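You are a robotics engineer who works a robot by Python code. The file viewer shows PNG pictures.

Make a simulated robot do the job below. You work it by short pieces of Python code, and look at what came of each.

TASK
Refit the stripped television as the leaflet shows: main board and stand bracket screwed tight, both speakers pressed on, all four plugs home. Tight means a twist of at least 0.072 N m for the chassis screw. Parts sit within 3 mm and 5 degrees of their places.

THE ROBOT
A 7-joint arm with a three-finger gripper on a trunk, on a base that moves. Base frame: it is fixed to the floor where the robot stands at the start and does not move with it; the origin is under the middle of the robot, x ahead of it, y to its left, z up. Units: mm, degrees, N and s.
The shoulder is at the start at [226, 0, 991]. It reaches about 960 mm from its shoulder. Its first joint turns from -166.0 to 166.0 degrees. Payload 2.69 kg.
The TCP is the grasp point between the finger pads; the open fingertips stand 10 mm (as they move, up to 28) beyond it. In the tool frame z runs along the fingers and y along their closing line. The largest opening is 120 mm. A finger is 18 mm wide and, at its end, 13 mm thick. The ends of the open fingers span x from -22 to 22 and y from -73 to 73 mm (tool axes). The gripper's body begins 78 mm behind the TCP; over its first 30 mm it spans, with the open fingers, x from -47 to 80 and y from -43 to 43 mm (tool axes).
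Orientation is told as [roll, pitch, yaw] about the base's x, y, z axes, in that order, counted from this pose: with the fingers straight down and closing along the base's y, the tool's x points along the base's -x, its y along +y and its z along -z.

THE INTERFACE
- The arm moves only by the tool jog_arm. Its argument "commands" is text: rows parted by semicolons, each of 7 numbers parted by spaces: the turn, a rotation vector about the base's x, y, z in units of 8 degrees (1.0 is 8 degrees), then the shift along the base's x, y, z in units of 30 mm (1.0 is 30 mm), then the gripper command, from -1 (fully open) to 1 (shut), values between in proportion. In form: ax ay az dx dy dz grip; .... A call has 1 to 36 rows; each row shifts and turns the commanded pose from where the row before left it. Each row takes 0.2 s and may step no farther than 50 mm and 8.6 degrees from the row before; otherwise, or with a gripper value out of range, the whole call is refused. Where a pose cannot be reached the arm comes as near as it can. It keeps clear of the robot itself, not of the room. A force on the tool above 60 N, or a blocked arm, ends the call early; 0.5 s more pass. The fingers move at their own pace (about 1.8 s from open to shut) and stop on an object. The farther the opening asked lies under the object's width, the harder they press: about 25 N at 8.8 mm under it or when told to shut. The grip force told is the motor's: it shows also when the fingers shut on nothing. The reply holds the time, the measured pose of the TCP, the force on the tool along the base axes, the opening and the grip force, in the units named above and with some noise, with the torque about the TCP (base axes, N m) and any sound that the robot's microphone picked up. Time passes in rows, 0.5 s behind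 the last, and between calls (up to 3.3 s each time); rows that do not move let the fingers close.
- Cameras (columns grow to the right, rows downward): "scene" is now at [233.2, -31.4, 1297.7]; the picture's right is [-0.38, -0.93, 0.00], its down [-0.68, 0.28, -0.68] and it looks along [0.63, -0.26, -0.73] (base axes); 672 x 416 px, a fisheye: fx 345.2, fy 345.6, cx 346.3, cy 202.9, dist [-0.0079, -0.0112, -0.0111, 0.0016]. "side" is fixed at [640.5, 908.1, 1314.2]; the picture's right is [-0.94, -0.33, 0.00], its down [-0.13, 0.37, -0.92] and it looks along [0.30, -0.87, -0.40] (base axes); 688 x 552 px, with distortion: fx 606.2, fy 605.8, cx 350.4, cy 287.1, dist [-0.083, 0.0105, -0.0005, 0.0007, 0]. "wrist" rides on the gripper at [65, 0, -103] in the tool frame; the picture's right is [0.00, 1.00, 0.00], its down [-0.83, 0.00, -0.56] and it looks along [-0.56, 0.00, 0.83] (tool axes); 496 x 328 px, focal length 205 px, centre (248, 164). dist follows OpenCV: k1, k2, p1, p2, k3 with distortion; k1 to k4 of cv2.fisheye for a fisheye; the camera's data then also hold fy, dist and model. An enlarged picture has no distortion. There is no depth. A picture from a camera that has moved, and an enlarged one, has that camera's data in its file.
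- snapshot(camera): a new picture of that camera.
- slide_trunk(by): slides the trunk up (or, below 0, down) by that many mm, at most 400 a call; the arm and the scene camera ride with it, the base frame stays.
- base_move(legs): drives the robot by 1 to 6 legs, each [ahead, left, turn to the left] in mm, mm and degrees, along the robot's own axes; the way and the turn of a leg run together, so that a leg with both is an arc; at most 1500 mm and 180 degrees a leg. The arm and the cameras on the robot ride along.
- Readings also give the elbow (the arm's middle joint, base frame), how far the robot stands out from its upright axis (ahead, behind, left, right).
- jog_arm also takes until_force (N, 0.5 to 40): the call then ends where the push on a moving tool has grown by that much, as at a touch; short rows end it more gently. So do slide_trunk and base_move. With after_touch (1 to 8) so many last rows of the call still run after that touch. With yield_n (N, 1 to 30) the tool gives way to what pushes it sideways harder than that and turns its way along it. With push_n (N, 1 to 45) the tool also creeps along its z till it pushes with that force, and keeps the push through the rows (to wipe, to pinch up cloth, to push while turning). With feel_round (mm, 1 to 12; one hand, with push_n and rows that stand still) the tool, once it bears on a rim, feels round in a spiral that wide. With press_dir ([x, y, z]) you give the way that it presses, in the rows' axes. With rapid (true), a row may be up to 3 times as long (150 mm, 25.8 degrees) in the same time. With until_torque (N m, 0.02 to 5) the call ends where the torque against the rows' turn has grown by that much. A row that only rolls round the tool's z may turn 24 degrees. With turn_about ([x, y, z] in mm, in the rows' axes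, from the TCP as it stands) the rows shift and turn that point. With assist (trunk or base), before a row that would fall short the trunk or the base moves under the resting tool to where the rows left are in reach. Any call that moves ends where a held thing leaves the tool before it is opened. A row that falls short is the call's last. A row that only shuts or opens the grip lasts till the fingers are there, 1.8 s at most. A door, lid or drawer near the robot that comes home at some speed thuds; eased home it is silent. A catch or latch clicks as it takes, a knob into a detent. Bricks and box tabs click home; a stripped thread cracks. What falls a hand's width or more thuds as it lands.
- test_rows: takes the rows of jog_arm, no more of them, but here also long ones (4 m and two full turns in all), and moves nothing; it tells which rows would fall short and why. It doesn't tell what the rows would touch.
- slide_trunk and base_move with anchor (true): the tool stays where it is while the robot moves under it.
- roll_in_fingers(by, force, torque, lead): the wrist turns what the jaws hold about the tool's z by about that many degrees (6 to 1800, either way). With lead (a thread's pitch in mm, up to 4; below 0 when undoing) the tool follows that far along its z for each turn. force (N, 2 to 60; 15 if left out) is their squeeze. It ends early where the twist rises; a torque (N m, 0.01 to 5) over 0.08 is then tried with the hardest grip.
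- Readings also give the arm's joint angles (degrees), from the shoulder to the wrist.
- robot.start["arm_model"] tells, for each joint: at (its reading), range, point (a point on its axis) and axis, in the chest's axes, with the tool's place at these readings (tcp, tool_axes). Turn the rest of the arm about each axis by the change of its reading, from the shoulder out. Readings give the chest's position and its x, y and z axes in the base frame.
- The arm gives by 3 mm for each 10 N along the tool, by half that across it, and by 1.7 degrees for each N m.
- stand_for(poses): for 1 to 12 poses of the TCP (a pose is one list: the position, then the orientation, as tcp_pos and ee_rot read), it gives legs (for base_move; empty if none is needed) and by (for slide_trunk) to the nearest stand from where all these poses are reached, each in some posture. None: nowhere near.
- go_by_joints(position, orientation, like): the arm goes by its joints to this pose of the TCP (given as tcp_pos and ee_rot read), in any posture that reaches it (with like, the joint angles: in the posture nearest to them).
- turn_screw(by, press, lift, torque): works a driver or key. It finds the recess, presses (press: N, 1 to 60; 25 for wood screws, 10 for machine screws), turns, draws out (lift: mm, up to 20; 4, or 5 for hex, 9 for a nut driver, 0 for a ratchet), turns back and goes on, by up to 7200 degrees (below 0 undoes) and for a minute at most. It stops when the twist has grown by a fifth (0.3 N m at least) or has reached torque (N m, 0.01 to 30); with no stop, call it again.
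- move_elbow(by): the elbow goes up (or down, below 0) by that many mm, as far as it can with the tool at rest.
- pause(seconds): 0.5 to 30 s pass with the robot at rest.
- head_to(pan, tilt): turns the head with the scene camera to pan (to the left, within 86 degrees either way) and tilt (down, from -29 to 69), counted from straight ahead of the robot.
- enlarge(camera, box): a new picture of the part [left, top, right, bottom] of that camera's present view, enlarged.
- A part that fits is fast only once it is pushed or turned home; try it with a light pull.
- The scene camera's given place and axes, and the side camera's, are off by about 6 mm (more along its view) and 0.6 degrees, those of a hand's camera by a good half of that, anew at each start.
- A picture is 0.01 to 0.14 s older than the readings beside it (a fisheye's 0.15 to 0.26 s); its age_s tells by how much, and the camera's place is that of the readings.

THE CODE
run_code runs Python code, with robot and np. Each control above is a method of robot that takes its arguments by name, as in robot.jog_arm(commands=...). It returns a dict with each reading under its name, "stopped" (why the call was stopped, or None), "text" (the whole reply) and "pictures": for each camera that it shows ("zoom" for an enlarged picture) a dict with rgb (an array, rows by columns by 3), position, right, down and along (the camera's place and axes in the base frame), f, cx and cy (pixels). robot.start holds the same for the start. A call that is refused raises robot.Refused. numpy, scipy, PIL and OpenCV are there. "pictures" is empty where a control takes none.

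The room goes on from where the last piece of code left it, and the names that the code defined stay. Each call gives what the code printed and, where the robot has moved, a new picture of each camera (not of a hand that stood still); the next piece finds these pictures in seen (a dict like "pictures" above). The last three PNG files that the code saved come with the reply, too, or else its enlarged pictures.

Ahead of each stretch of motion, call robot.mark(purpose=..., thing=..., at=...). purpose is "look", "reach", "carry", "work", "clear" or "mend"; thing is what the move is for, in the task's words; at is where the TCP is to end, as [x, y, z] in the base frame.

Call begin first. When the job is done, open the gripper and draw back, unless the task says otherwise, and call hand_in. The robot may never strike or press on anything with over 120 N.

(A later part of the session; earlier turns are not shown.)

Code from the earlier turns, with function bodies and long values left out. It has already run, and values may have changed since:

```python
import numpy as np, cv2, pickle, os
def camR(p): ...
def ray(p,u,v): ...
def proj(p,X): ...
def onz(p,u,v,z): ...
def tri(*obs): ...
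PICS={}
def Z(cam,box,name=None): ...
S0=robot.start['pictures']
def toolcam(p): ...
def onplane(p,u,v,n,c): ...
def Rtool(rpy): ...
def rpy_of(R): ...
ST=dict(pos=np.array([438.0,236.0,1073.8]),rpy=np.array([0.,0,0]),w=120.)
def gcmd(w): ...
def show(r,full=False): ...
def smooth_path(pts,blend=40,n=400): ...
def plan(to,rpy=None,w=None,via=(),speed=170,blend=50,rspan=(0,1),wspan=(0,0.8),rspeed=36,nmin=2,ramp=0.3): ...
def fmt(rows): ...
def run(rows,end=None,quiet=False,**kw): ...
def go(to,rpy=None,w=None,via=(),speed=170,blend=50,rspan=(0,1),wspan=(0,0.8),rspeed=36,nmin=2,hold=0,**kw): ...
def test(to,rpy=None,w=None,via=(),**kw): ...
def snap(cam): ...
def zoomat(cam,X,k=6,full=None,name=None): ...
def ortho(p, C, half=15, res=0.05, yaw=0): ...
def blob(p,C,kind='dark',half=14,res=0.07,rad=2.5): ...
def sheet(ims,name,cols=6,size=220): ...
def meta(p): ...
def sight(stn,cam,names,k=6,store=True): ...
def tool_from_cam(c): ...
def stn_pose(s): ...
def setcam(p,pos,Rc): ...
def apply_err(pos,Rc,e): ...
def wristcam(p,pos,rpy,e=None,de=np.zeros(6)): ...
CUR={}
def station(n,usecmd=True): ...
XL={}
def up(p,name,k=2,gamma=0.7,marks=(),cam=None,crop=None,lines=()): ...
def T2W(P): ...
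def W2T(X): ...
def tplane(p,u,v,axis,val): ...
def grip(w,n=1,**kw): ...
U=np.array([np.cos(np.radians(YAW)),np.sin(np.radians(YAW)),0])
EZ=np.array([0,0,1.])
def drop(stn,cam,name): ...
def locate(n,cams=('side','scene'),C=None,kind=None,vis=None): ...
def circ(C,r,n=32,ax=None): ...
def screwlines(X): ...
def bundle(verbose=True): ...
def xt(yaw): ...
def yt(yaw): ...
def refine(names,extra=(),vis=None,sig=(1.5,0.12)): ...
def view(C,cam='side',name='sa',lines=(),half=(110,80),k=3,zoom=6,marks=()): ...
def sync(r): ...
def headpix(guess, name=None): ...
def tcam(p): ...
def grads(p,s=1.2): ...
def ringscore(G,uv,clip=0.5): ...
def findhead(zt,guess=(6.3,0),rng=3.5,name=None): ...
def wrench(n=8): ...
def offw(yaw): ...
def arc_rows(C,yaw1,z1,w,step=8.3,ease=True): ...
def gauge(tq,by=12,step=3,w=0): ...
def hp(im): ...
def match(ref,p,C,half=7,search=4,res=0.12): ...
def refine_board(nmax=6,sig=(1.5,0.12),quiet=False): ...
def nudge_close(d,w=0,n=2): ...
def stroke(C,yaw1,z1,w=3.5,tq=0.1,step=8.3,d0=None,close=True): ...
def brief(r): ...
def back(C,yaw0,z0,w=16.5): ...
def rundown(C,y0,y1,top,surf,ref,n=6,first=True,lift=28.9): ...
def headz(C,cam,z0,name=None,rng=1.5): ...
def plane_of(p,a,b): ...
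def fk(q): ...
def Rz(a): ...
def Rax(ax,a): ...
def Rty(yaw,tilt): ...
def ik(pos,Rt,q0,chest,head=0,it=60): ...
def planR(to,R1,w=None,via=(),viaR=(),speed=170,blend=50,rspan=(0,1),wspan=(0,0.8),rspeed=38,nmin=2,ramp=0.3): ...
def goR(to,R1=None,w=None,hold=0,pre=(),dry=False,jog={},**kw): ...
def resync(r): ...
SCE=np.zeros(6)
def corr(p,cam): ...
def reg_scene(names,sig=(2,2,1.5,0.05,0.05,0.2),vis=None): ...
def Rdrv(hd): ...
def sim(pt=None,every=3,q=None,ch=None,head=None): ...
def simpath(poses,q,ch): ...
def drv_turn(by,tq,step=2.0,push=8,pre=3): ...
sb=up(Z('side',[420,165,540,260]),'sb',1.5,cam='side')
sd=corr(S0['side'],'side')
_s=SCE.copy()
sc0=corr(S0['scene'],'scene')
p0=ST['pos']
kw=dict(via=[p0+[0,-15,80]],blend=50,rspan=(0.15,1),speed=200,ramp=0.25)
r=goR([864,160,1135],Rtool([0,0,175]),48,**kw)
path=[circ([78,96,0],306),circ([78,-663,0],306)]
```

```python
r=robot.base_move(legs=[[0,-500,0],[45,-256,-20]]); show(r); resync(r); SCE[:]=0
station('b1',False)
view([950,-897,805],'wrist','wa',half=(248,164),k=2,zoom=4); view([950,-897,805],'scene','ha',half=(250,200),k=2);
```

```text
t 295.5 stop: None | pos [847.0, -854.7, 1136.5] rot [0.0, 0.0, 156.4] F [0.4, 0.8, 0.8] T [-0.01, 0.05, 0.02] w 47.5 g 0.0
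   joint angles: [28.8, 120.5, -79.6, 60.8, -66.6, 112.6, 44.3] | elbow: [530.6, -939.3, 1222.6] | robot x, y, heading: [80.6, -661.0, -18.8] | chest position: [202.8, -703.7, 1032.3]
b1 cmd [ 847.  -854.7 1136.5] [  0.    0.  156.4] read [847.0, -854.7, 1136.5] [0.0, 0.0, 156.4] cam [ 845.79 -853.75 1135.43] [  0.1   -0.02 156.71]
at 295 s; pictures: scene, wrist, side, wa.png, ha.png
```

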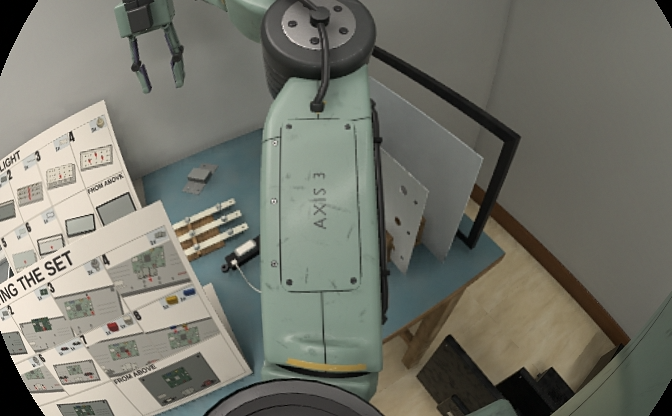

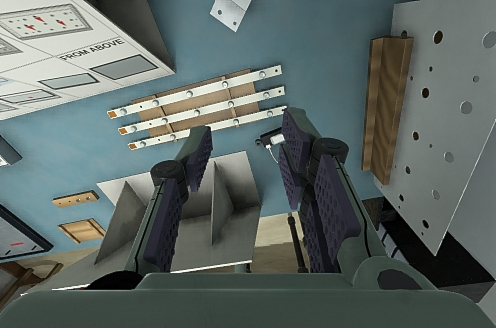

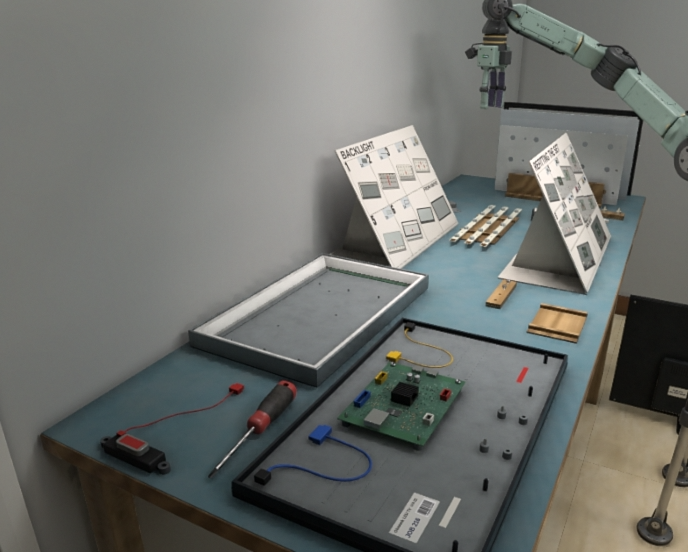

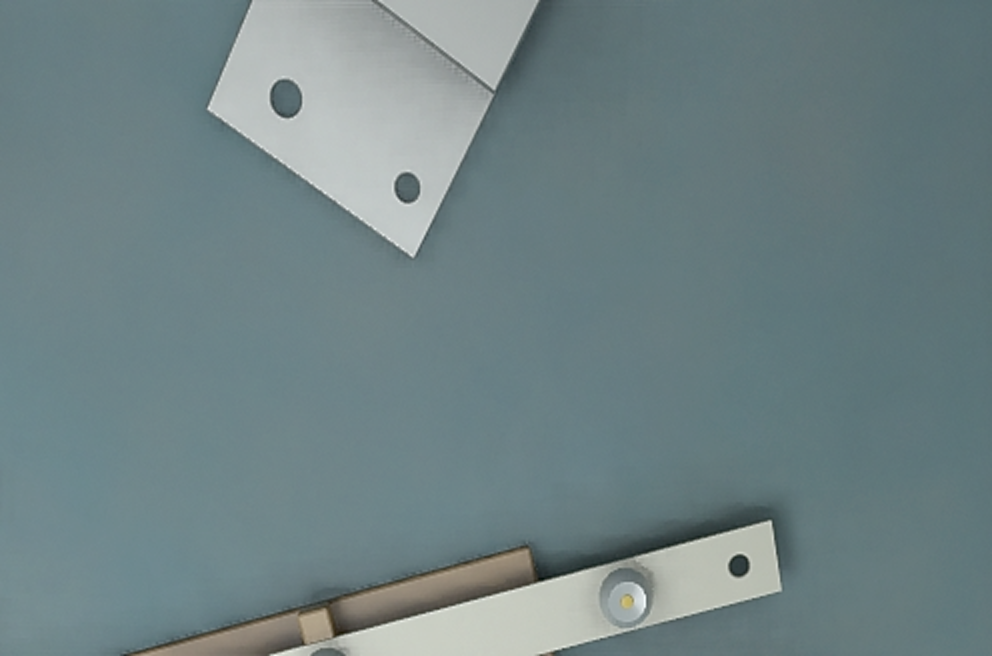

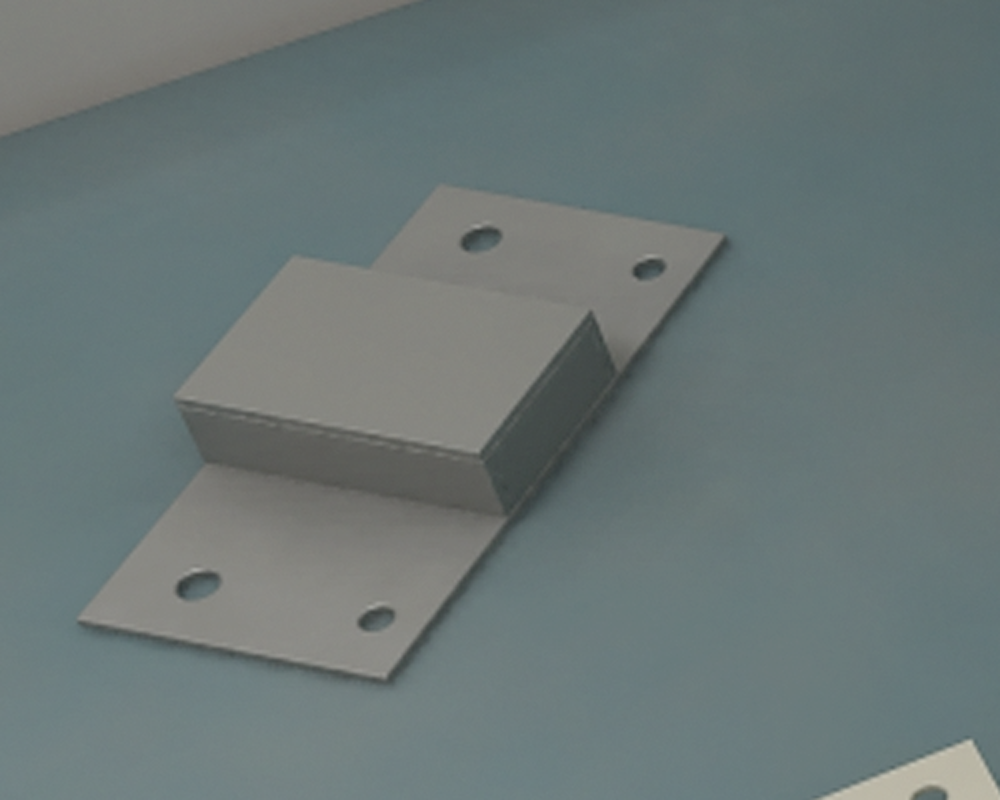

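```python
wa,ha=PICS['wa'],PICS['ha']
for nm,a,b in [('big near',(286,99),(198,585)),('small near',(407,188),(376,618)),('hump NR top',(496,91),(481,454)),('corner',(414,257),(387,678)),('strip',(772,520),(972,740))]:
    print(nm,tri((wa,*a),(ha,*b)))
zb=802
BH=[onz(ha,*uv,zb) for uv in [(198,585),(376,618),(481,238),(649,268)]]; print(BH,np.linalg.norm(BH[0]-BH[1]),np.linalg.norm(BH[0]-BH[2]))
BRC=np.mean(BH,0); du=(BH[1]+BH[3]-BH[0]-BH[2])/2; dv=(BH[2]+BH[3]-BH[0]-BH[1])/2
print(BRC,np.degrees(np.arctan2(du[1],du[0])),np.degrees(np.arctan2(dv[1],dv[0])))
print([onz(ha,*uv,zb) for uv in [(78,620),(387,678),(725,235),(442,184)]])
print([onz(ha,*uv,819) for uv in [(175,399),(481,454),(592,310),(294,256)]])
w=corr(seen['wrist'],'wrist'); hc=corr(seen['scene'],'scene')
print('sheet1 near top',tri((w,437,256),(hc,428,190)),'sheet1 near bottom',tri((w,374,184),(hc,406,271)))
print('leaf TR',tri((w,251,262),(hc,161,200)))
PICS['wspk_w']=corr(zoomat('wrist',[660,-885,810],4,w),'wrist'); PICS['wspk_h']=corr(zoomat('scene',[660,-885,810],5,hc),'scene')
up(PICS['wspk_w'],'wb',2); up(PICS['wspk_h'],'hb',1.3);
```

```text
big near (array([ 944.06, -845.38,  802.39]), [0.52, 0.52])
small near (array([ 919.69, -862.64,  802.52]), [0.44, 0.44])
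hump NR top (array([ 927.08, -887.14,  816.07]), [0.43, 0.43])
corner (array([ 907.55, -858.67,  801.68]), [0.44, 0.44])
strip (array([ 827.21, -915.02,  813.63]), [0.4, 0.4])
[array([ 944.69, -844.94,  802.  ]), array([ 920.4, -862.3,  802. ]), array([ 992.49, -912.1 ,  802.  ]), array([ 967.91, -929.38,  802.  ])] 29.853729394765292 82.43790415614313
[ 956.37 -887.18  802.  ] -144.66516080531937 -54.62501556050449
[array([ 949.17, -828.28,  802.  ]), array([ 907.29, -858.19,  802.  ]), array([ 967.43, -942.39,  802.  ]), array([1009.41, -913.12,  802.  ])]
[array([ 965.41, -856.2 ,  819.  ]), array([ 923.61, -886.06,  819.  ]), array([ 943.18, -913.19,  819.  ]), array([ 985.39, -883.58,  819.  ])]
sheet1 near top (array([  458.25, -1060.07,  1025.05]), [0.54, 0.54]) sheet1 near bottom (array([  459.11, -1056.3 ,   821.37]), [2.9, 2.9])
leaf TR (array([ 634.69, -770.8 , 1064.46]), [0.01, 0.01])
at 295 s; pictures: wb.png, hb.png
```

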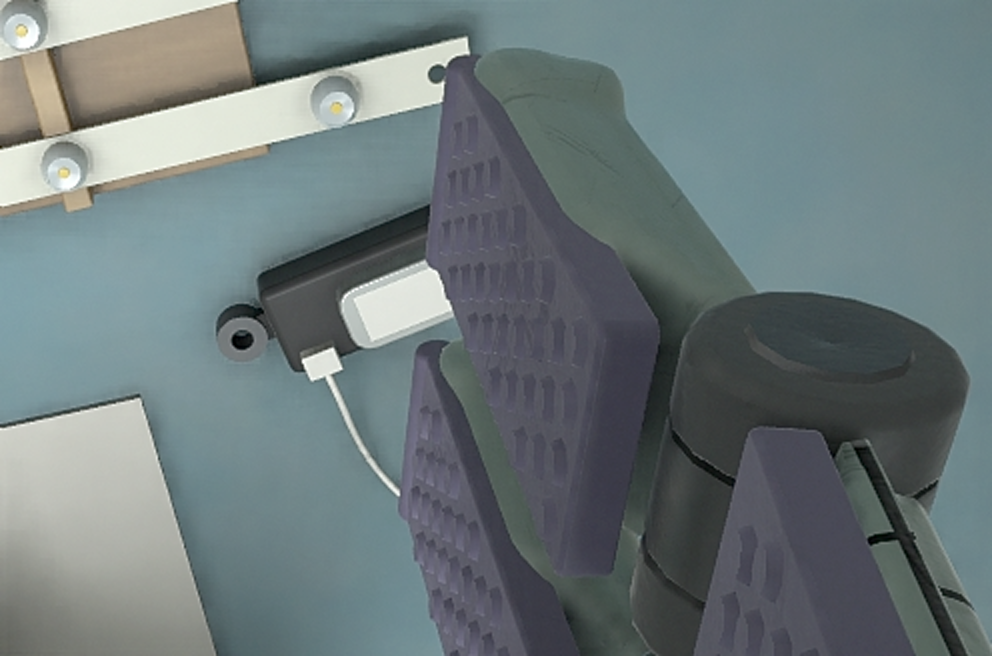

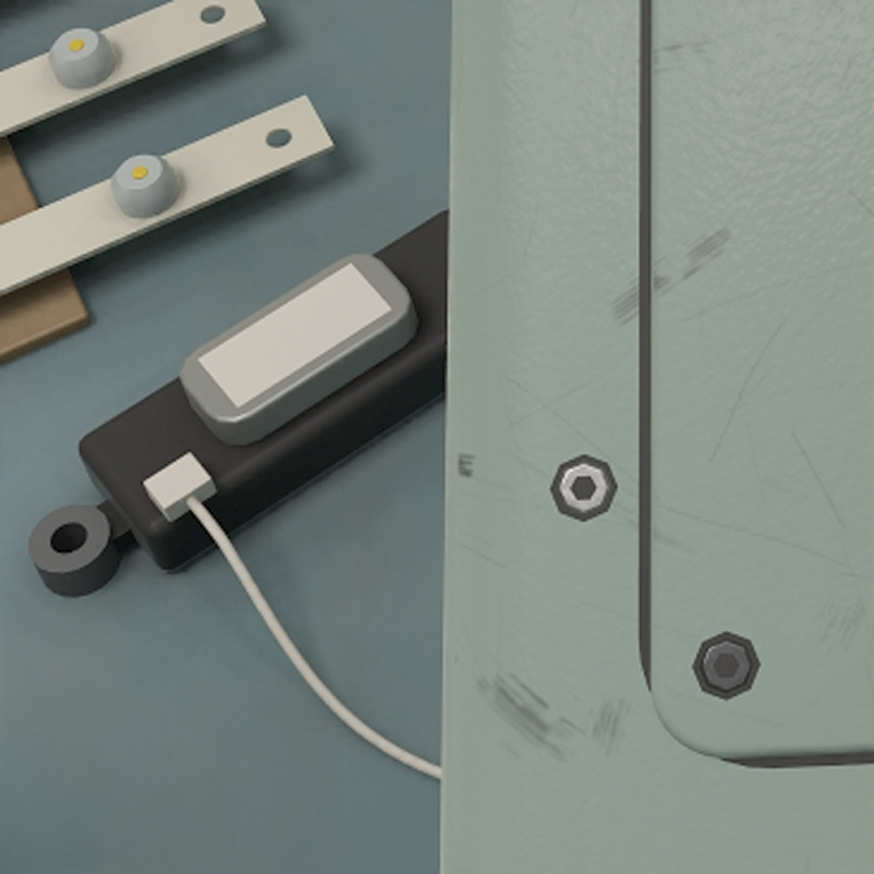

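```python
ST['pos']=CUR['pos'].copy(); ST['rpy']=CUR['rpy'].copy()
RB=Rtool([0,0,215.3]); T=np.r_[BRC[:2]+[-0.3,-0.2],866]
kw=dict(via=[np.r_[T[:2],945]],blend=60,rspan=(0,0.8),speed=170)
planR(T,RB,48,**kw); sim(every=3)
r=goR(T,RB,48,hold=1,**kw)
station('b2',False)
out=[BRC+[0,0,0]]
p=up(Z('wrist',[140,45,356,188]),'wa',2,cam='wrist',marks=BH)
VIS=[]; BH2=[]
for X in BH[::2]:
    pc=corr(zoomat('wrist',X,6,corr(snap('wrist'),'wrist')),'wrist'); Y,d,v=blob(pc,X,'dark',half=9,rad=3); VIS.append(v); BH2.append(Y); print(X,Y,d,W2T(Y))
sheet(VIS,'sheet.png',cols=2,size=200)
```

```text
0 q [ 29. 120. -79.  61. -67. 113.  44.] e 0.0 el [ 529. -940. 1220.] wr [ 847. -854. 1371.] tcp [ 846. -854. 1136.] 
3 q [ 28. 117. -80.  61. -69. 111.  35.] e 0.0 el [ 540. -943. 1203.] wr [ 864. -859. 1342.] tcp [ 864. -859. 1106.] 
6 q [ 24. 110. -83.  57. -76. 106.  11.] e 0.0 el [ 568. -940. 1159.] wr [ 906. -872. 1268.] tcp [ 906. -872. 1033.] 
9 q [ 20. 103. -86.  50. -83. 101. -15.] e 0.0 el [ 593. -926. 1116.] wr [ 945. -884. 1191.] tcp [ 945. -884.  956.] 
12 q [ 20.  97. -88.  51. -86.  96. -23.] e 0.0 el [ 599. -931. 1076.] wr [ 956. -887. 1115.] tcp [ 956. -887.  880.] 
14 q [ 20.  96. -88.  51. -87.  95. -22.] e 0.0 el [ 599. -933. 1069.] wr [ 956. -887. 1101.] tcp [ 956. -887.  866.] 
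t 299.2 stop: None | pos [957.0, -887.9, 866.2] rot [0.1, -0.1, -145.1] F [0.0, -0.1, -0.2] T [0.03, -0.01, -0.01] w 47.5 g 0.2
   joint angles: [19.6, 96.8, -90.8, 51.2, -84.3, 93.6, -22.2] | elbow: [595.3, -930.7, 1075.2] | joints allow a turn about the tool's z of: [190.0, -150.0] | robot x, y, heading: [80.6, -661.4, -18.8] | chest position: [203.3, -704.5, 1033.5]
b2 cmd [ 956.07 -887.38  866.  ] [   0.     0.  -144.7] read [957.0, -887.9, 866.2] [0.1, -0.1, -145.1] cam [ 956.45 -888.39  866.19] [   0.11    0.   -144.73]
[ 944.69 -844.94  802.  ] [ 944.51 -847.11  802.  ] 6.947673448883315 [ 13.64 -40.71  64.11]
[ 992.49 -912.1   802.  ] [ 991.31 -913.85  802.  ] 6.9857333632697705 [13.58 40.79 64.26]
at 299 s; pictures: scene, wrist, side, wa.png, sheet.png
```

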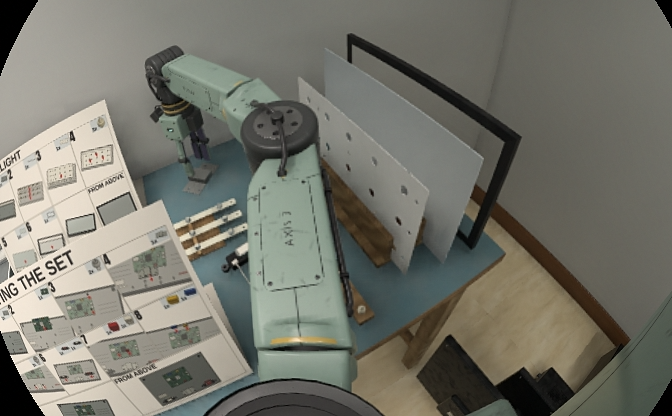

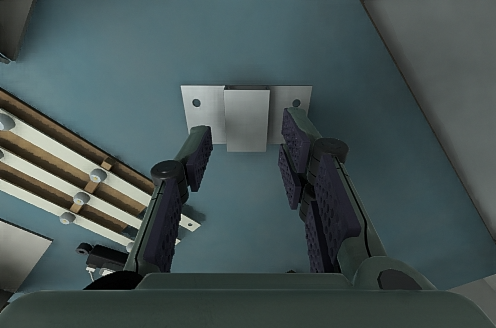

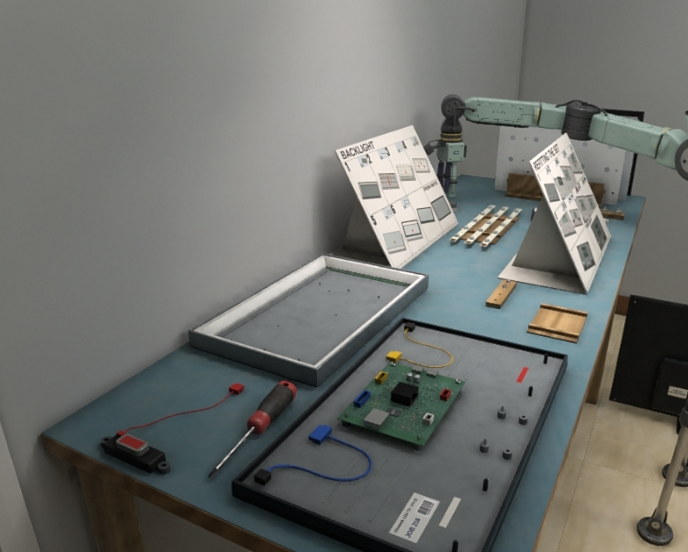

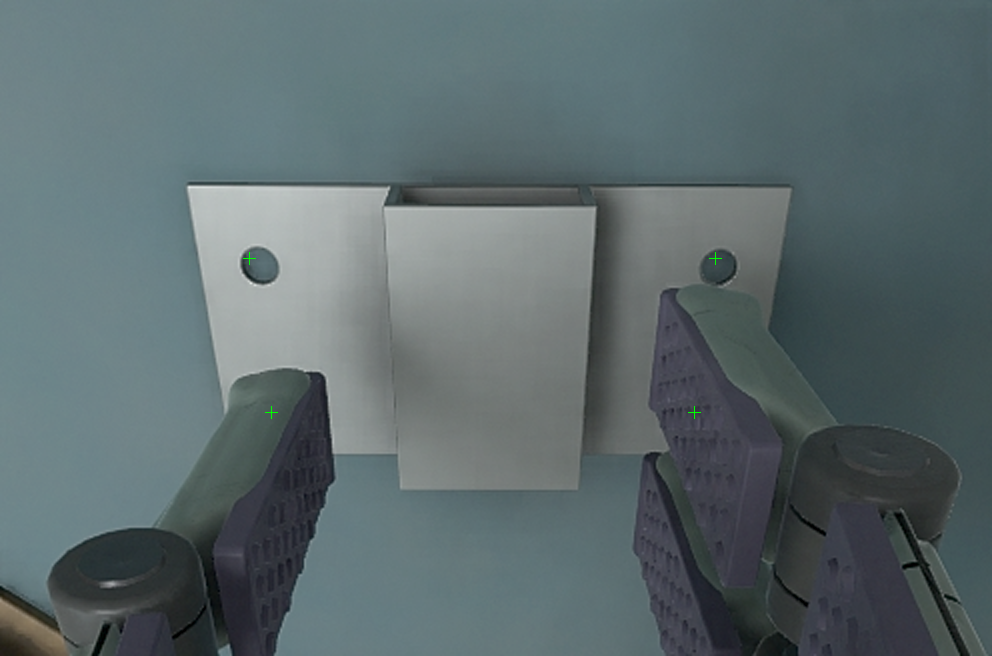

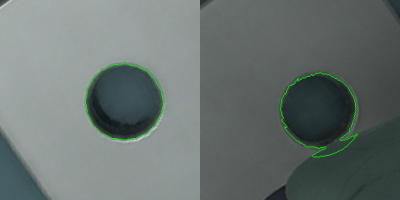

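```python
p0=ST['pos']
r=goR(p0-2.5*RB[:,0]+[0,0,-33],w=45,speed=60,hold=1)
if not r['stopped'] and np.linalg.norm(r['wrist_force'])<4:
    r=grip(0,2); station('b3',False); BRZ=CUR['pos'][2]-802; print(BRZ)
    up(Z('wrist',[140,55,356,198]),'wa',2,cam='wrist')
    if 32<r['gripper_width']<36:
        robot.mark(purpose='carry',thing='stand bracket',at=[666,225,857])
        p0=ST['pos']; kw=dict(via=[p0+[0,0,110]],blend=60,rspan=(0.2,1),speed=190,ramp=0.25)
        RC=Rtool([0,0,-9.05-18.8]); T=np.array([835,-850,1137])
        planR(T,RC,**kw); sim(every=4)
        r=goR(T,RC,**kw)
```

```text
t 300.6 stop: None | pos [953.7, -888.1, 833.7] rot [0.1, -0.1, -145.1] F [0.2, 0.4, 0.0] T [0.0, 0.02, 0.01] w 44.8 g 0.1
   joint angles: [20.9, 94.5, -91.9, 53.7, -85.4, 91.0, -21.1] | elbow: [595.8, -943.1, 1061.2] | joints allow a turn about the tool's z of: [190.0, -150.0] | robot x, y, heading: [80.6, -661.4, -18.8] | chest position: [203.3, -704.6, 1033.5]
t 301.6 stop: None | pos [953.7, -888.3, 833.7] rot [0.2, -0.1, -145.1] F [-0.2, -1.5, 0.5] T [0.02, 0.06, 0.04] w 33.9 g 25.0
   mean force: [0.5, -0.65, 0.31] | joint angles: [20.8, 94.5, -92.0, 53.6, -85.4, 91.1, -21.1] | elbow: [595.8, -943.1, 1061.2] | joints allow a turn about the tool's z of: [190.0, -150.0] | robot x, y, heading: [80.6, -661.4, -18.8] | chest position: [203.3, -704.6, 1033.5]
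b3 cmd [ 954.03 -888.82  833.  ] [   0.     0.  -144.7] read [953.7, -888.3, 833.7] [0.2, -0.1, -145.1] cam [ 953.95 -889.62  832.79] [   0.22   -0.08 -144.86]
31.247194394275766
0 q [ 21.  94. -92.  54. -85.  91. -22.] e 0.0 el [ 596. -940. 1059.] wr [ 954. -889. 1068.] tcp [ 954. -889.  833.] 
4 q [ 21.  96. -91.  53. -84.  93. -22.] e 0.1 el [ 596. -938. 1072.] wr [ 954. -889. 1093.] tcp [ 954. -889.  857.] 
8 q [ 20. 101. -89.  51. -82.  98. -33.] e 0.0 el [ 595. -930. 1104.] wr [ 950. -888. 1159.] tcp [ 950. -888.  923.] 
12 q [ 23. 106. -85.  55. -79. 103. -60.] e 0.0 el [ 580. -938. 1136.] wr [ 926. -880. 1223.] tcp [ 926. -880.  988.] 
16 q [ 27. 111. -81.  61. -76. 107. -86.] e 0.0 el [ 558. -951. 1165.] wr [ 891. -868. 1282.] tcp [ 891. -868. 1046.] 
20 q [  29.  115.  -77.   64.  -72.  112. -112.] e 0.0 el [ 538. -954. 1194.] wr [ 855. -857. 1339.] tcp [ 855. -857. 1104.] 
24 q [  31.  119.  -75.   65.  -68.  114. -128.] e 0.0 el [ 526. -952. 1214.] wr [ 835. -850. 1372.] tcp [ 835. -850. 1136.] 
25 q [  31.  119.  -75.   65.  -68.  114. -128.] e 0.0 el [ 526. -952. 1214.] wr [ 835. -850. 1372.] tcp [ 835. -850. 1137.] 
t 306.9 stop: None | pos [834.6, -852.0, 1138.6] rot [0.1, 0.0, -28.1] F [0.7, -1.0, -2.0] T [-0.02, -0.01, 0.02] w 33.9 g 24.4
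   joint angles: [30.2, 117.5, -73.3, 64.7, -70.0, 115.2, -127.7] | elbow: [529.3, -952.1, 1207.3] | joints allow a turn about the tool's z of: [300.0, -40.0] | robot x, y, heading: [80.6, -661.4, -18.8] | chest position: [202.2, -703.5, 1033.6]
at 307 s; pictures: scene, wrist, side, wa.png
```

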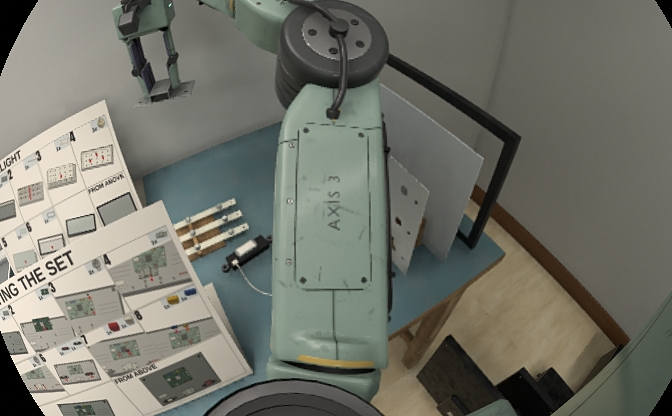

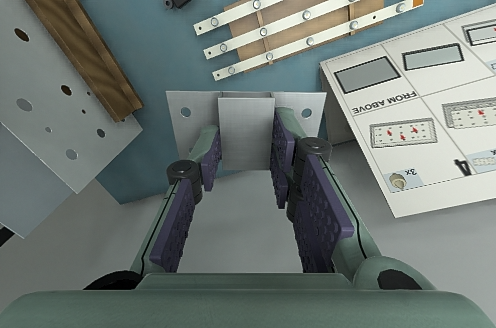

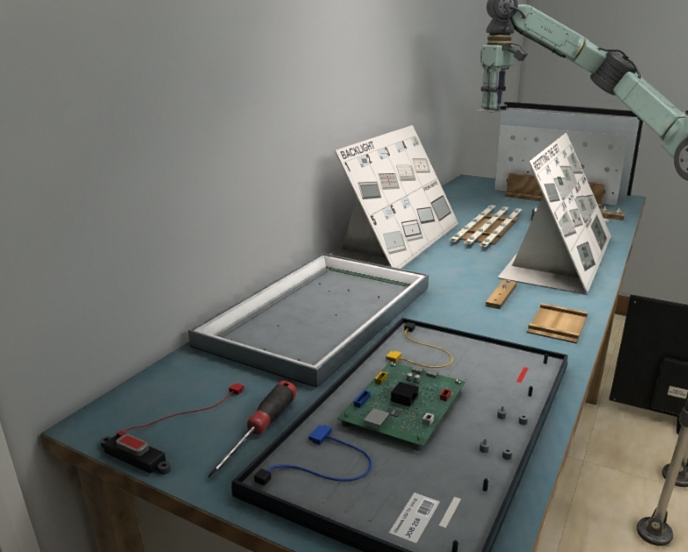

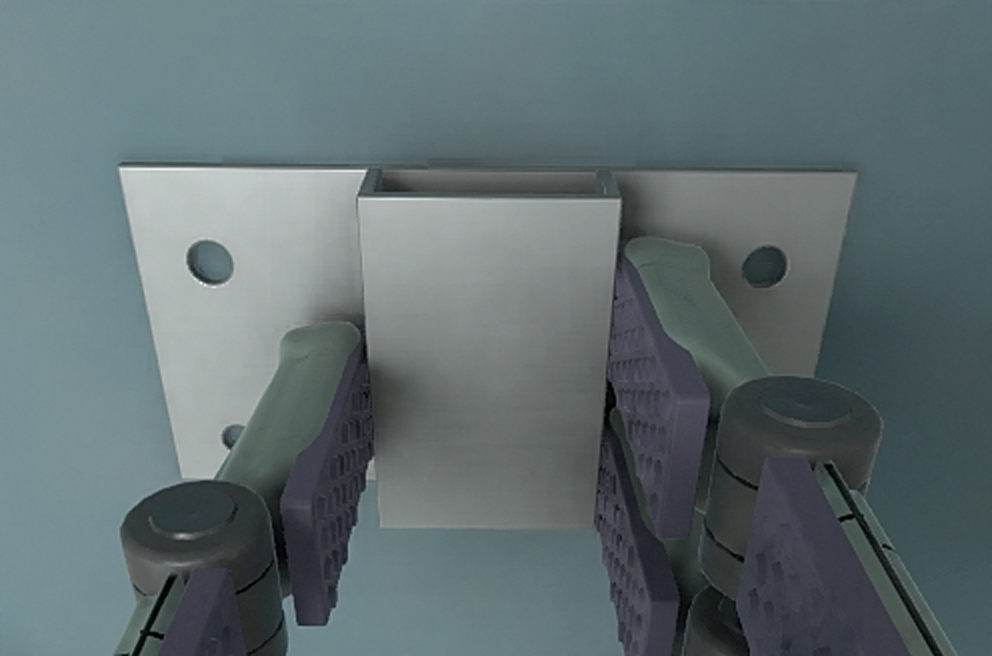

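```python
hc=corr(snap('scene'),'scene'); PICS['wspk_h2']=corr(zoomat('scene',[660,-885,810],5,hc),'scene')
r=robot.base_move(legs=[[-43,254,18.8],[0,500,0]]); show(r); resync(r)
station('b4',False); reg_scene(['K1','K2','WHT'])
print('B1',headz(XL['B1'],'scene',832.5))
tc=tcam(PICS['wa']); HK=[onplane(tc,*uv,[0,0,1],31.3) for uv in [(210.5,263),(765,267)]]; print(HK,np.linalg.norm(HK[0]-HK[1]))
```

```text
t 313.7 stop: None | pos [858.6, 167.4, 1138.3] rot [0.1, 0.1, -9.4] F [-0.2, -0.2, -0.9] T [0.0, -0.01, -0.02] w 33.9 g 25.1
   joint angles: [30.2, 117.4, -73.3, 64.9, -70.0, 115.2, -127.5] | elbow: [602.7, -25.6, 1209.5] | robot x, y, heading: [86.2, 107.0, -0.1] | chest position: [212.2, 104.9, 1033.2]
b4 cmd [ 858.6  167.4 1138.3] [ 0.1  0.1 -9.4] read [858.6, 167.4, 1138.3] [0.1, 0.1, -9.4] cam [ 859.63  168.3  1136.7 ] [ 0.16 -0.   -9.1 ]
scene reg [-0.03  1.04 -0.04  0.01 -0.   -0.01] res [-0.01 -0.03  0.01  0.05 -0.   -0.02]
B1 (np.float64(832.4), np.float64(0.0), np.float64(0.83))
[array([ 17.49, -40.66,  31.3 ]), array([17.43, 40.52, 31.3 ])] 81.17372404071945
at 314 s; pictures: scene, wrist, side, 934_zoom.png, 935_zoom.png, 937_zoom.png
```

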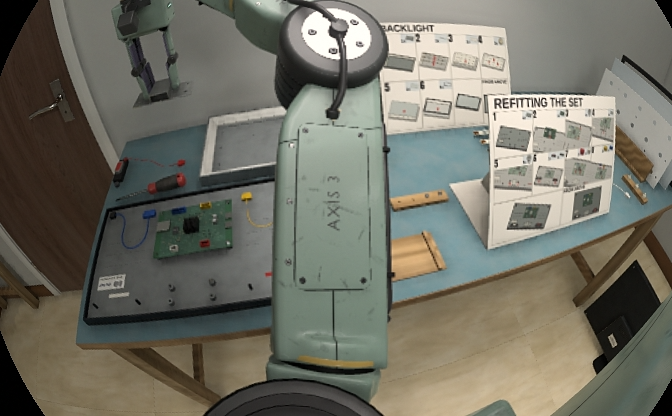

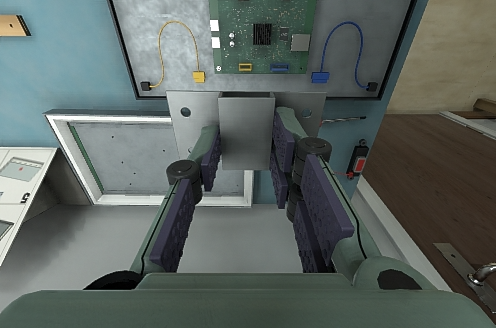

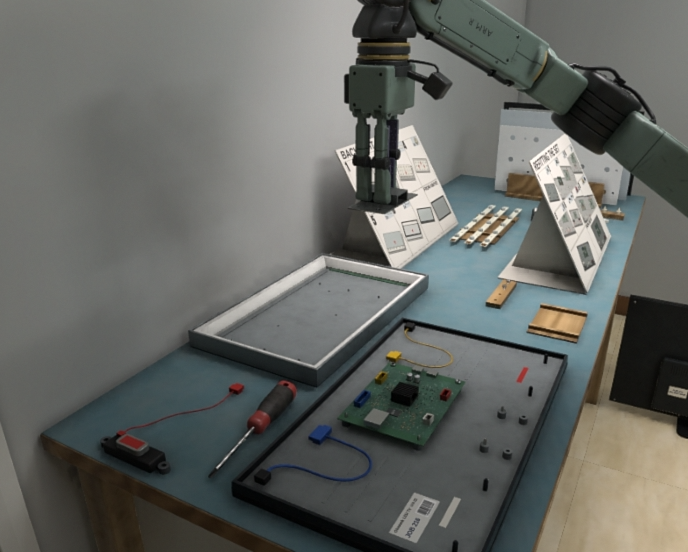

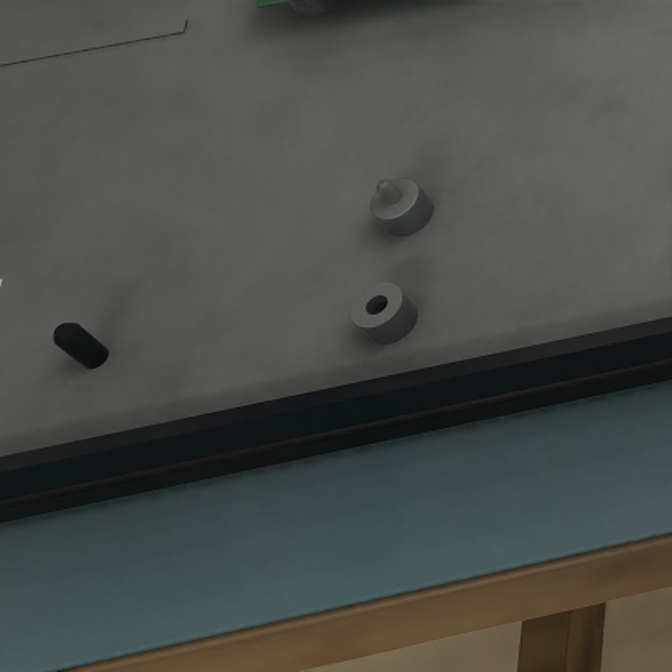

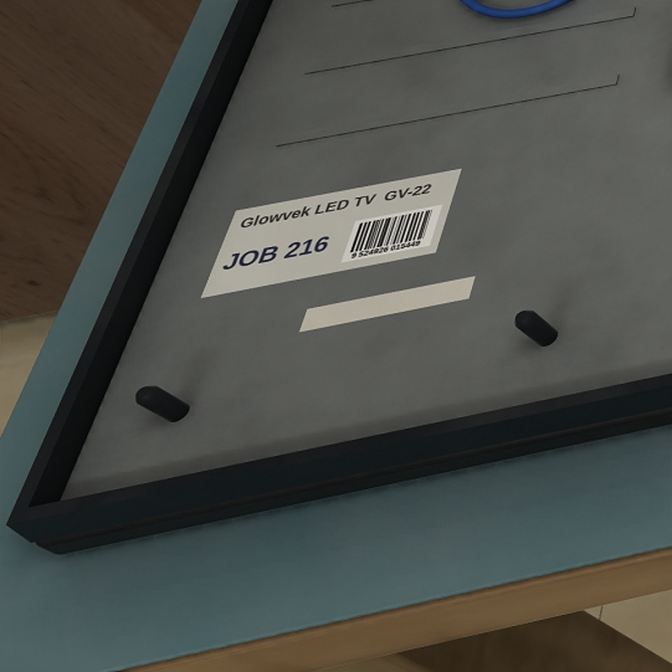

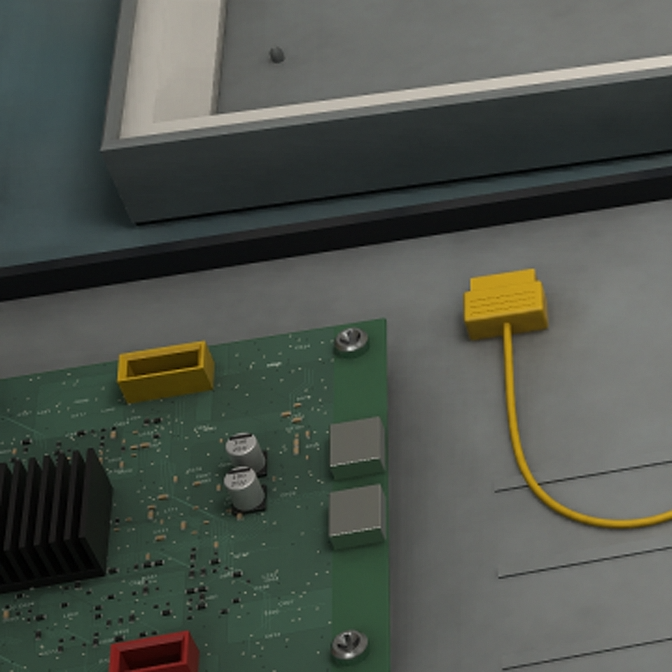

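```python
HK=[onplane(tc,*uv,[0,0,1],32.8) for uv in [(210.5,263),(765,267)]]; HM=(HK[0]+HK[1])/2
ST['pos']=CUR['pos'].copy(); ST['rpy']=CUR['rpy'].copy()
KM=(XL['K1']+XL['K2'])/2; RC=Rtool([0,0,-9.05]); T=np.r_[KM[:2],837.2]-RC@HM
r=goR(T,RC,via=[T+[0,0,70]],blend=50,hold=2)
station('b5',False); refine_board()
Hs=[T2W(h) for h in HK]; print(Hs,XL['K1'],XL['K2'])
L=[circ(h,3.5) for h in Hs]+[circ(h+30*U,2.6) for h in Hs]
view(KM+15*U+8*EZ,'side','sa',half=(240,170),k=2,lines=L); view(KM+15*U+8*EZ,'scene','ha',half=(280,200),k=1.8,lines=L);
```

```text
t 317.3 stop: None | pos [665.4, 227.0, 872.0] rot [0.1, 0.1, -9.3] F [0.3, 0.1, -1.4] T [0.02, -0.01, -0.03] w 33.9 g 24.2
   mean force: [0.27, 0.27, -1.18] | joint angles: [45.9, 100.8, -82.9, 127.6, -77.2, 88.9, -88.6] | elbow: [581.3, -125.3, 1100.4] | joints allow a turn about the tool's z of: [270.0, -80.0] | robot x, y, heading: [86.2, 107.2, -0.1] | chest position: [212.2, 105.3, 1033.5]
b5 cmd [666.67 225.24 870.  ] [ 0.    0.   -9.05] read [665.4, 227.0, 872.0] [0.1, 0.1, -9.3] cam [666.83 227.49 871.19] [ 0.17  0.01 -9.05]
refined 7 pos [666.83 226.6  871.67] de [ 0.72 -0.65  0.07  0.05  0.02  0.05] rms 0.09
[array([643.54, 188.8 , 838.76]), array([656.62, 269.84, 839.02])] [643.48 187.27 824.87] [656.41 268.4  824.89]
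at 317 s; pictures: scene, wrist, side, sa.png, ha.png
```

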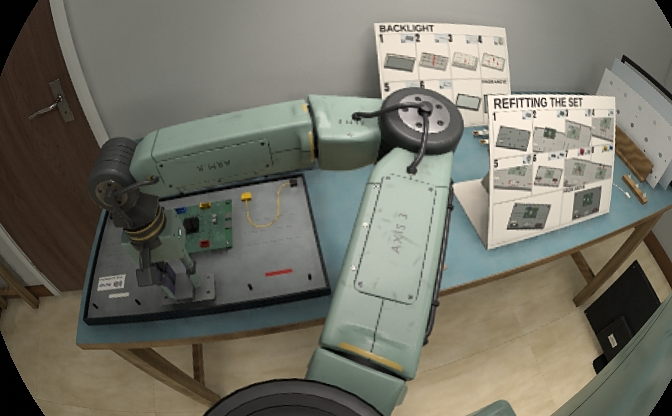

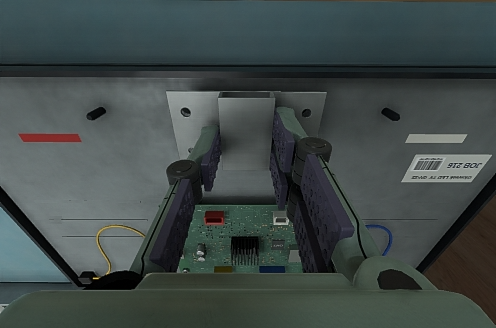

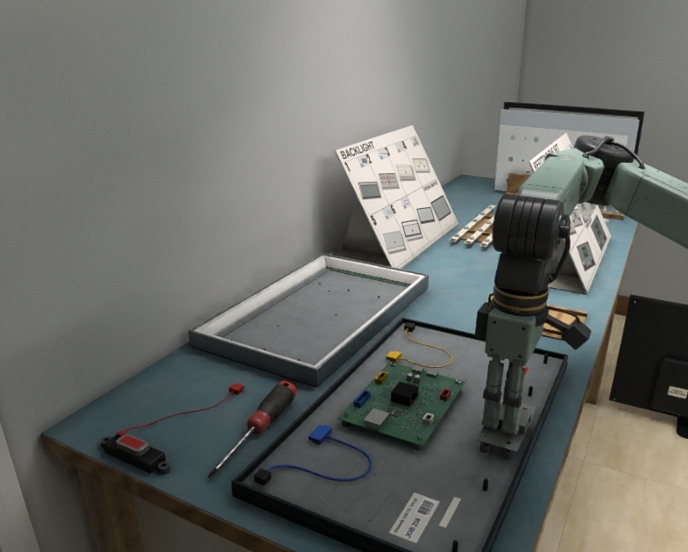

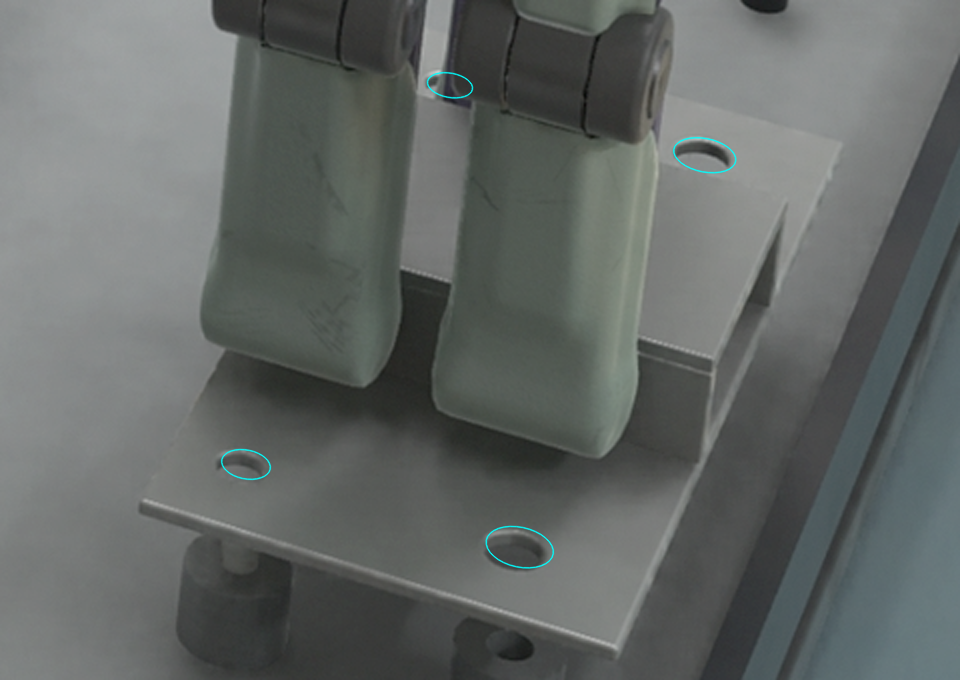

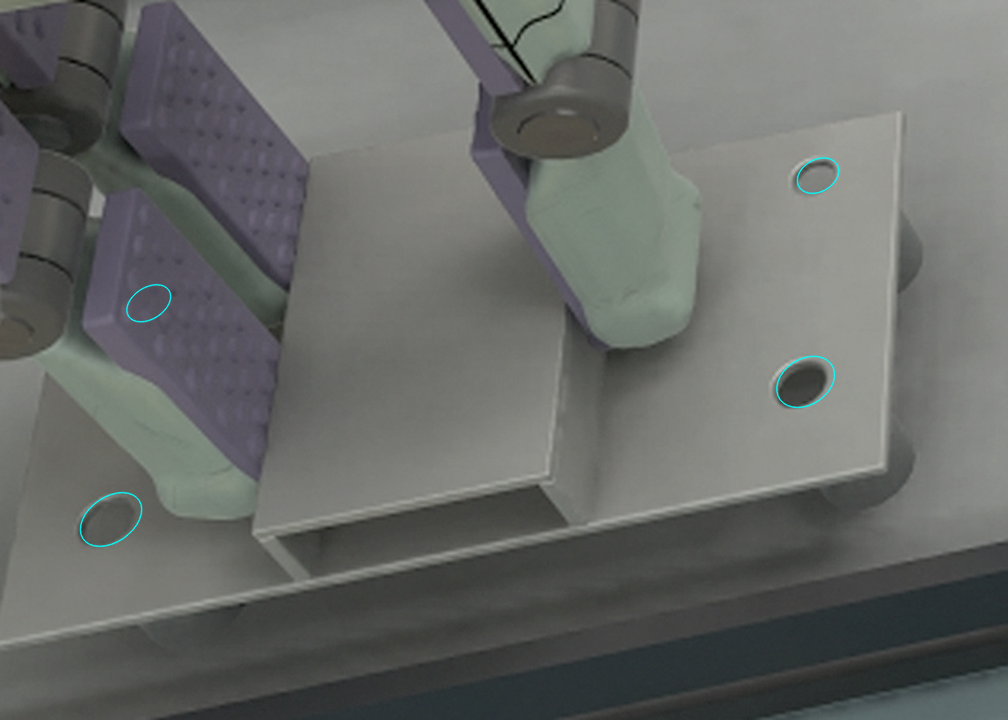

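```python
p0=ST['pos']; d=np.array([-0.3,-1.5,0])
r=goR(p0+d+[0,0,-14.5],via=[p0+d+[0,0,-3]],blend=1,speed=9,jog=dict(until_force=4))
station('b6',False); refine_board()
Hs=[T2W(h) for h in HK]; print(Hs,XL['K1'],XL['K2'])
view(KM+15*U+8*EZ,'side','sa',half=(240,170),k=1.6); up(Z('wrist',[140,55,356,198]),'wa',1.6,cam='wrist');
```

```text
t 319.5 stop: stopped in row 8: the force on the tool changed by as much as was asked; the commanded pose now lies on the row's line, as far along as the tool got | pos [666.8, 224.4, 860.2] rot [0.4, 0.0, -9.1] F [0.9, 2.6, -3.4] T [0.1, -0.01, 0.12] w 33.9 g 25.0
   joint angles: [46.5, 100.0, -84.1, 128.4, -78.6, 88.0, -88.7] | elbow: [583.6, -129.0, 1097.4] | joints allow a turn about the tool's z of: [260.0, -80.0] | robot x, y, heading: [86.2, 107.2, -0.1] | chest position: [212.3, 105.4, 1033.5] | stopped in row 8: the force on the tool changed by as much as was asked; the commanded pose now lies on the row's line, as far along as the tool got
b6 cmd [666.8 224.4 860.2] [ 0.    0.   -9.05] read [666.8, 224.4, 860.2] [0.4, 0.0, -9.1] cam [666.36 224.32 860.53] [ 0.39 -0.03 -8.99]
refined 5 pos [665.84 224.74 860.84] de [-0.74  0.37  0.47  0.01  0.01  0.05] rms 0.08
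[array([642.7 , 187.  , 827.75]), array([655.6 , 268.07, 828.33])] [643.48 187.27 824.87] [656.41 268.4  824.89]
at 320 s; pictures: scene, wrist, side, sa.png, wa.png
```

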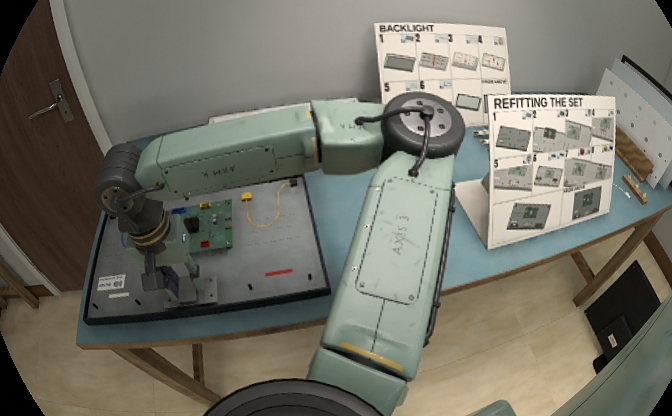

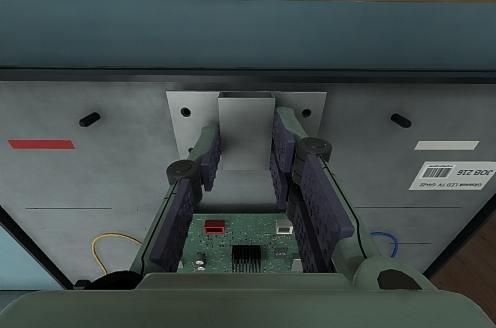

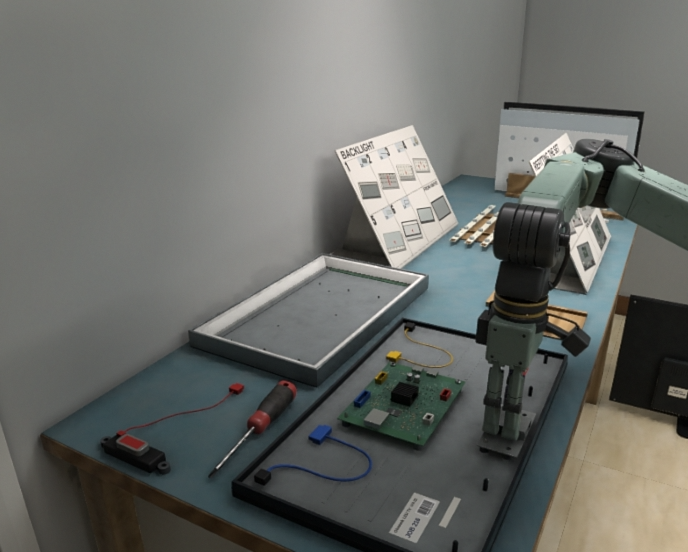

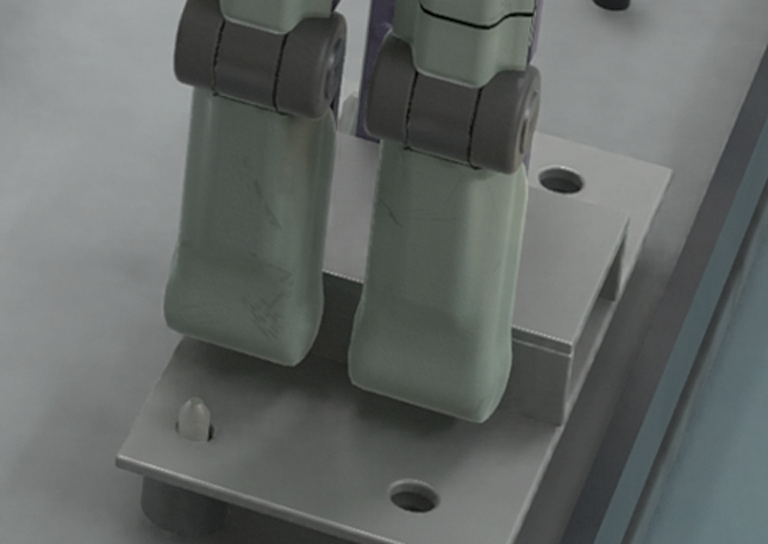

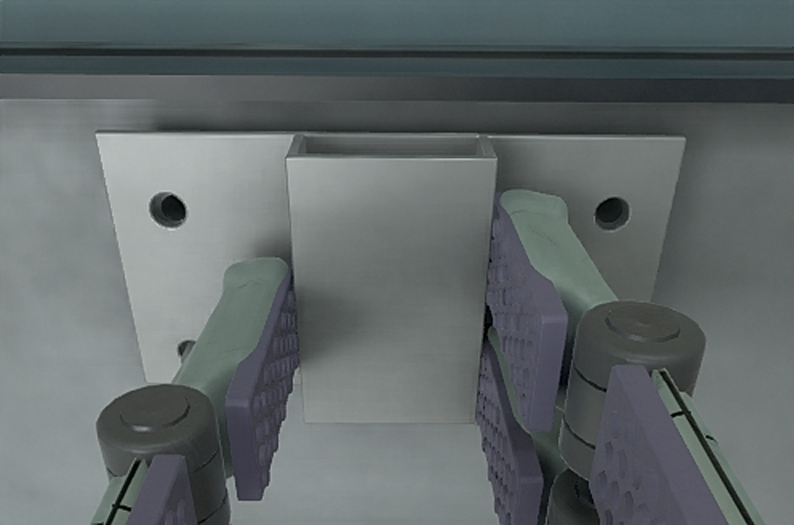

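```python
ST['pos']=T2W([0,0,0])
r=goR(ST['pos']+[0.6,0.5,-1.3],speed=5,hold=1)
robot.mark(purpose='clear',thing='stand bracket',at=ST['pos'].tolist())
r=grip(46,1)
station('b7',False); refine_board()
up(Z('wrist',[140,55,356,198]),'wa',1.4,cam='wrist')
W=T2W([0,0,-235.4])
sa=up(Z('side',[440,170,620,380]),'sa',1.3,cam='side',marks=[W]); ha=up(Z('scene',[75,115,215,255]),'ha',1.2,cam='scene',marks=[W])
print(np.linalg.norm(W-sa['position'])/sa['f'],(camR(sa)@(W-sa['position']))[2]/sa['f'],(camR(ha)@(W-ha['position']))[2]/ha['f'])
```

```text
t 320.2 stop: None | pos [666.7, 224.4, 860.1] rot [0.4, -0.1, -9.1] F [0.5, 3.3, -0.3] T [0.09, -0.1, 0.11] w 33.9 g 25.4
   joint angles: [46.5, 100.0, -84.2, 128.4, -78.7, 88.0, -88.7] | elbow: [583.6, -129.0, 1097.4] | joints allow a turn about the tool's z of: [260.0, -80.0] | robot x, y, heading: [86.2, 107.2, -0.1] | chest position: [212.1, 105.4, 1033.6]
t 321.0 stop: None | pos [664.7, 223.8, 860.8] rot [0.0, 0.0, -9.3] F [-0.7, 0.0, -0.3] T [0.03, -0.04, 0.01] w 45.6 g 0.1
   mean force: [0.77, 0.84, 0.0] | joint angles: [46.3, 100.1, -84.3, 128.3, -78.5, 88.3, -88.6] | elbow: [584.2, -127.2, 1103.1] | joints allow a turn about the tool's z of: [260.0, -80.0] | robot x, y, heading: [86.2, 107.2, -0.1] | chest position: [212.1, 105.2, 1033.5]
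b7 cmd [666.44 225.24 859.54] [ 0.    0.   -9.05] read [664.7, 223.8, 860.8] [0.0, 0.0, -9.3] cam [665.83 223.49 859.6 ] [-0.11  0.09 -8.88]
refined 7 pos [665.21 223.6  860.91] de [-0.06 -0.05  0.71  0.02  0.09  0.16] rms 0.09
0.35774790823411445 0.3418617026593193 0.29093948217310317
at 321 s; pictures: scene, wrist, side, wa.png, sa.png, ha.png
```

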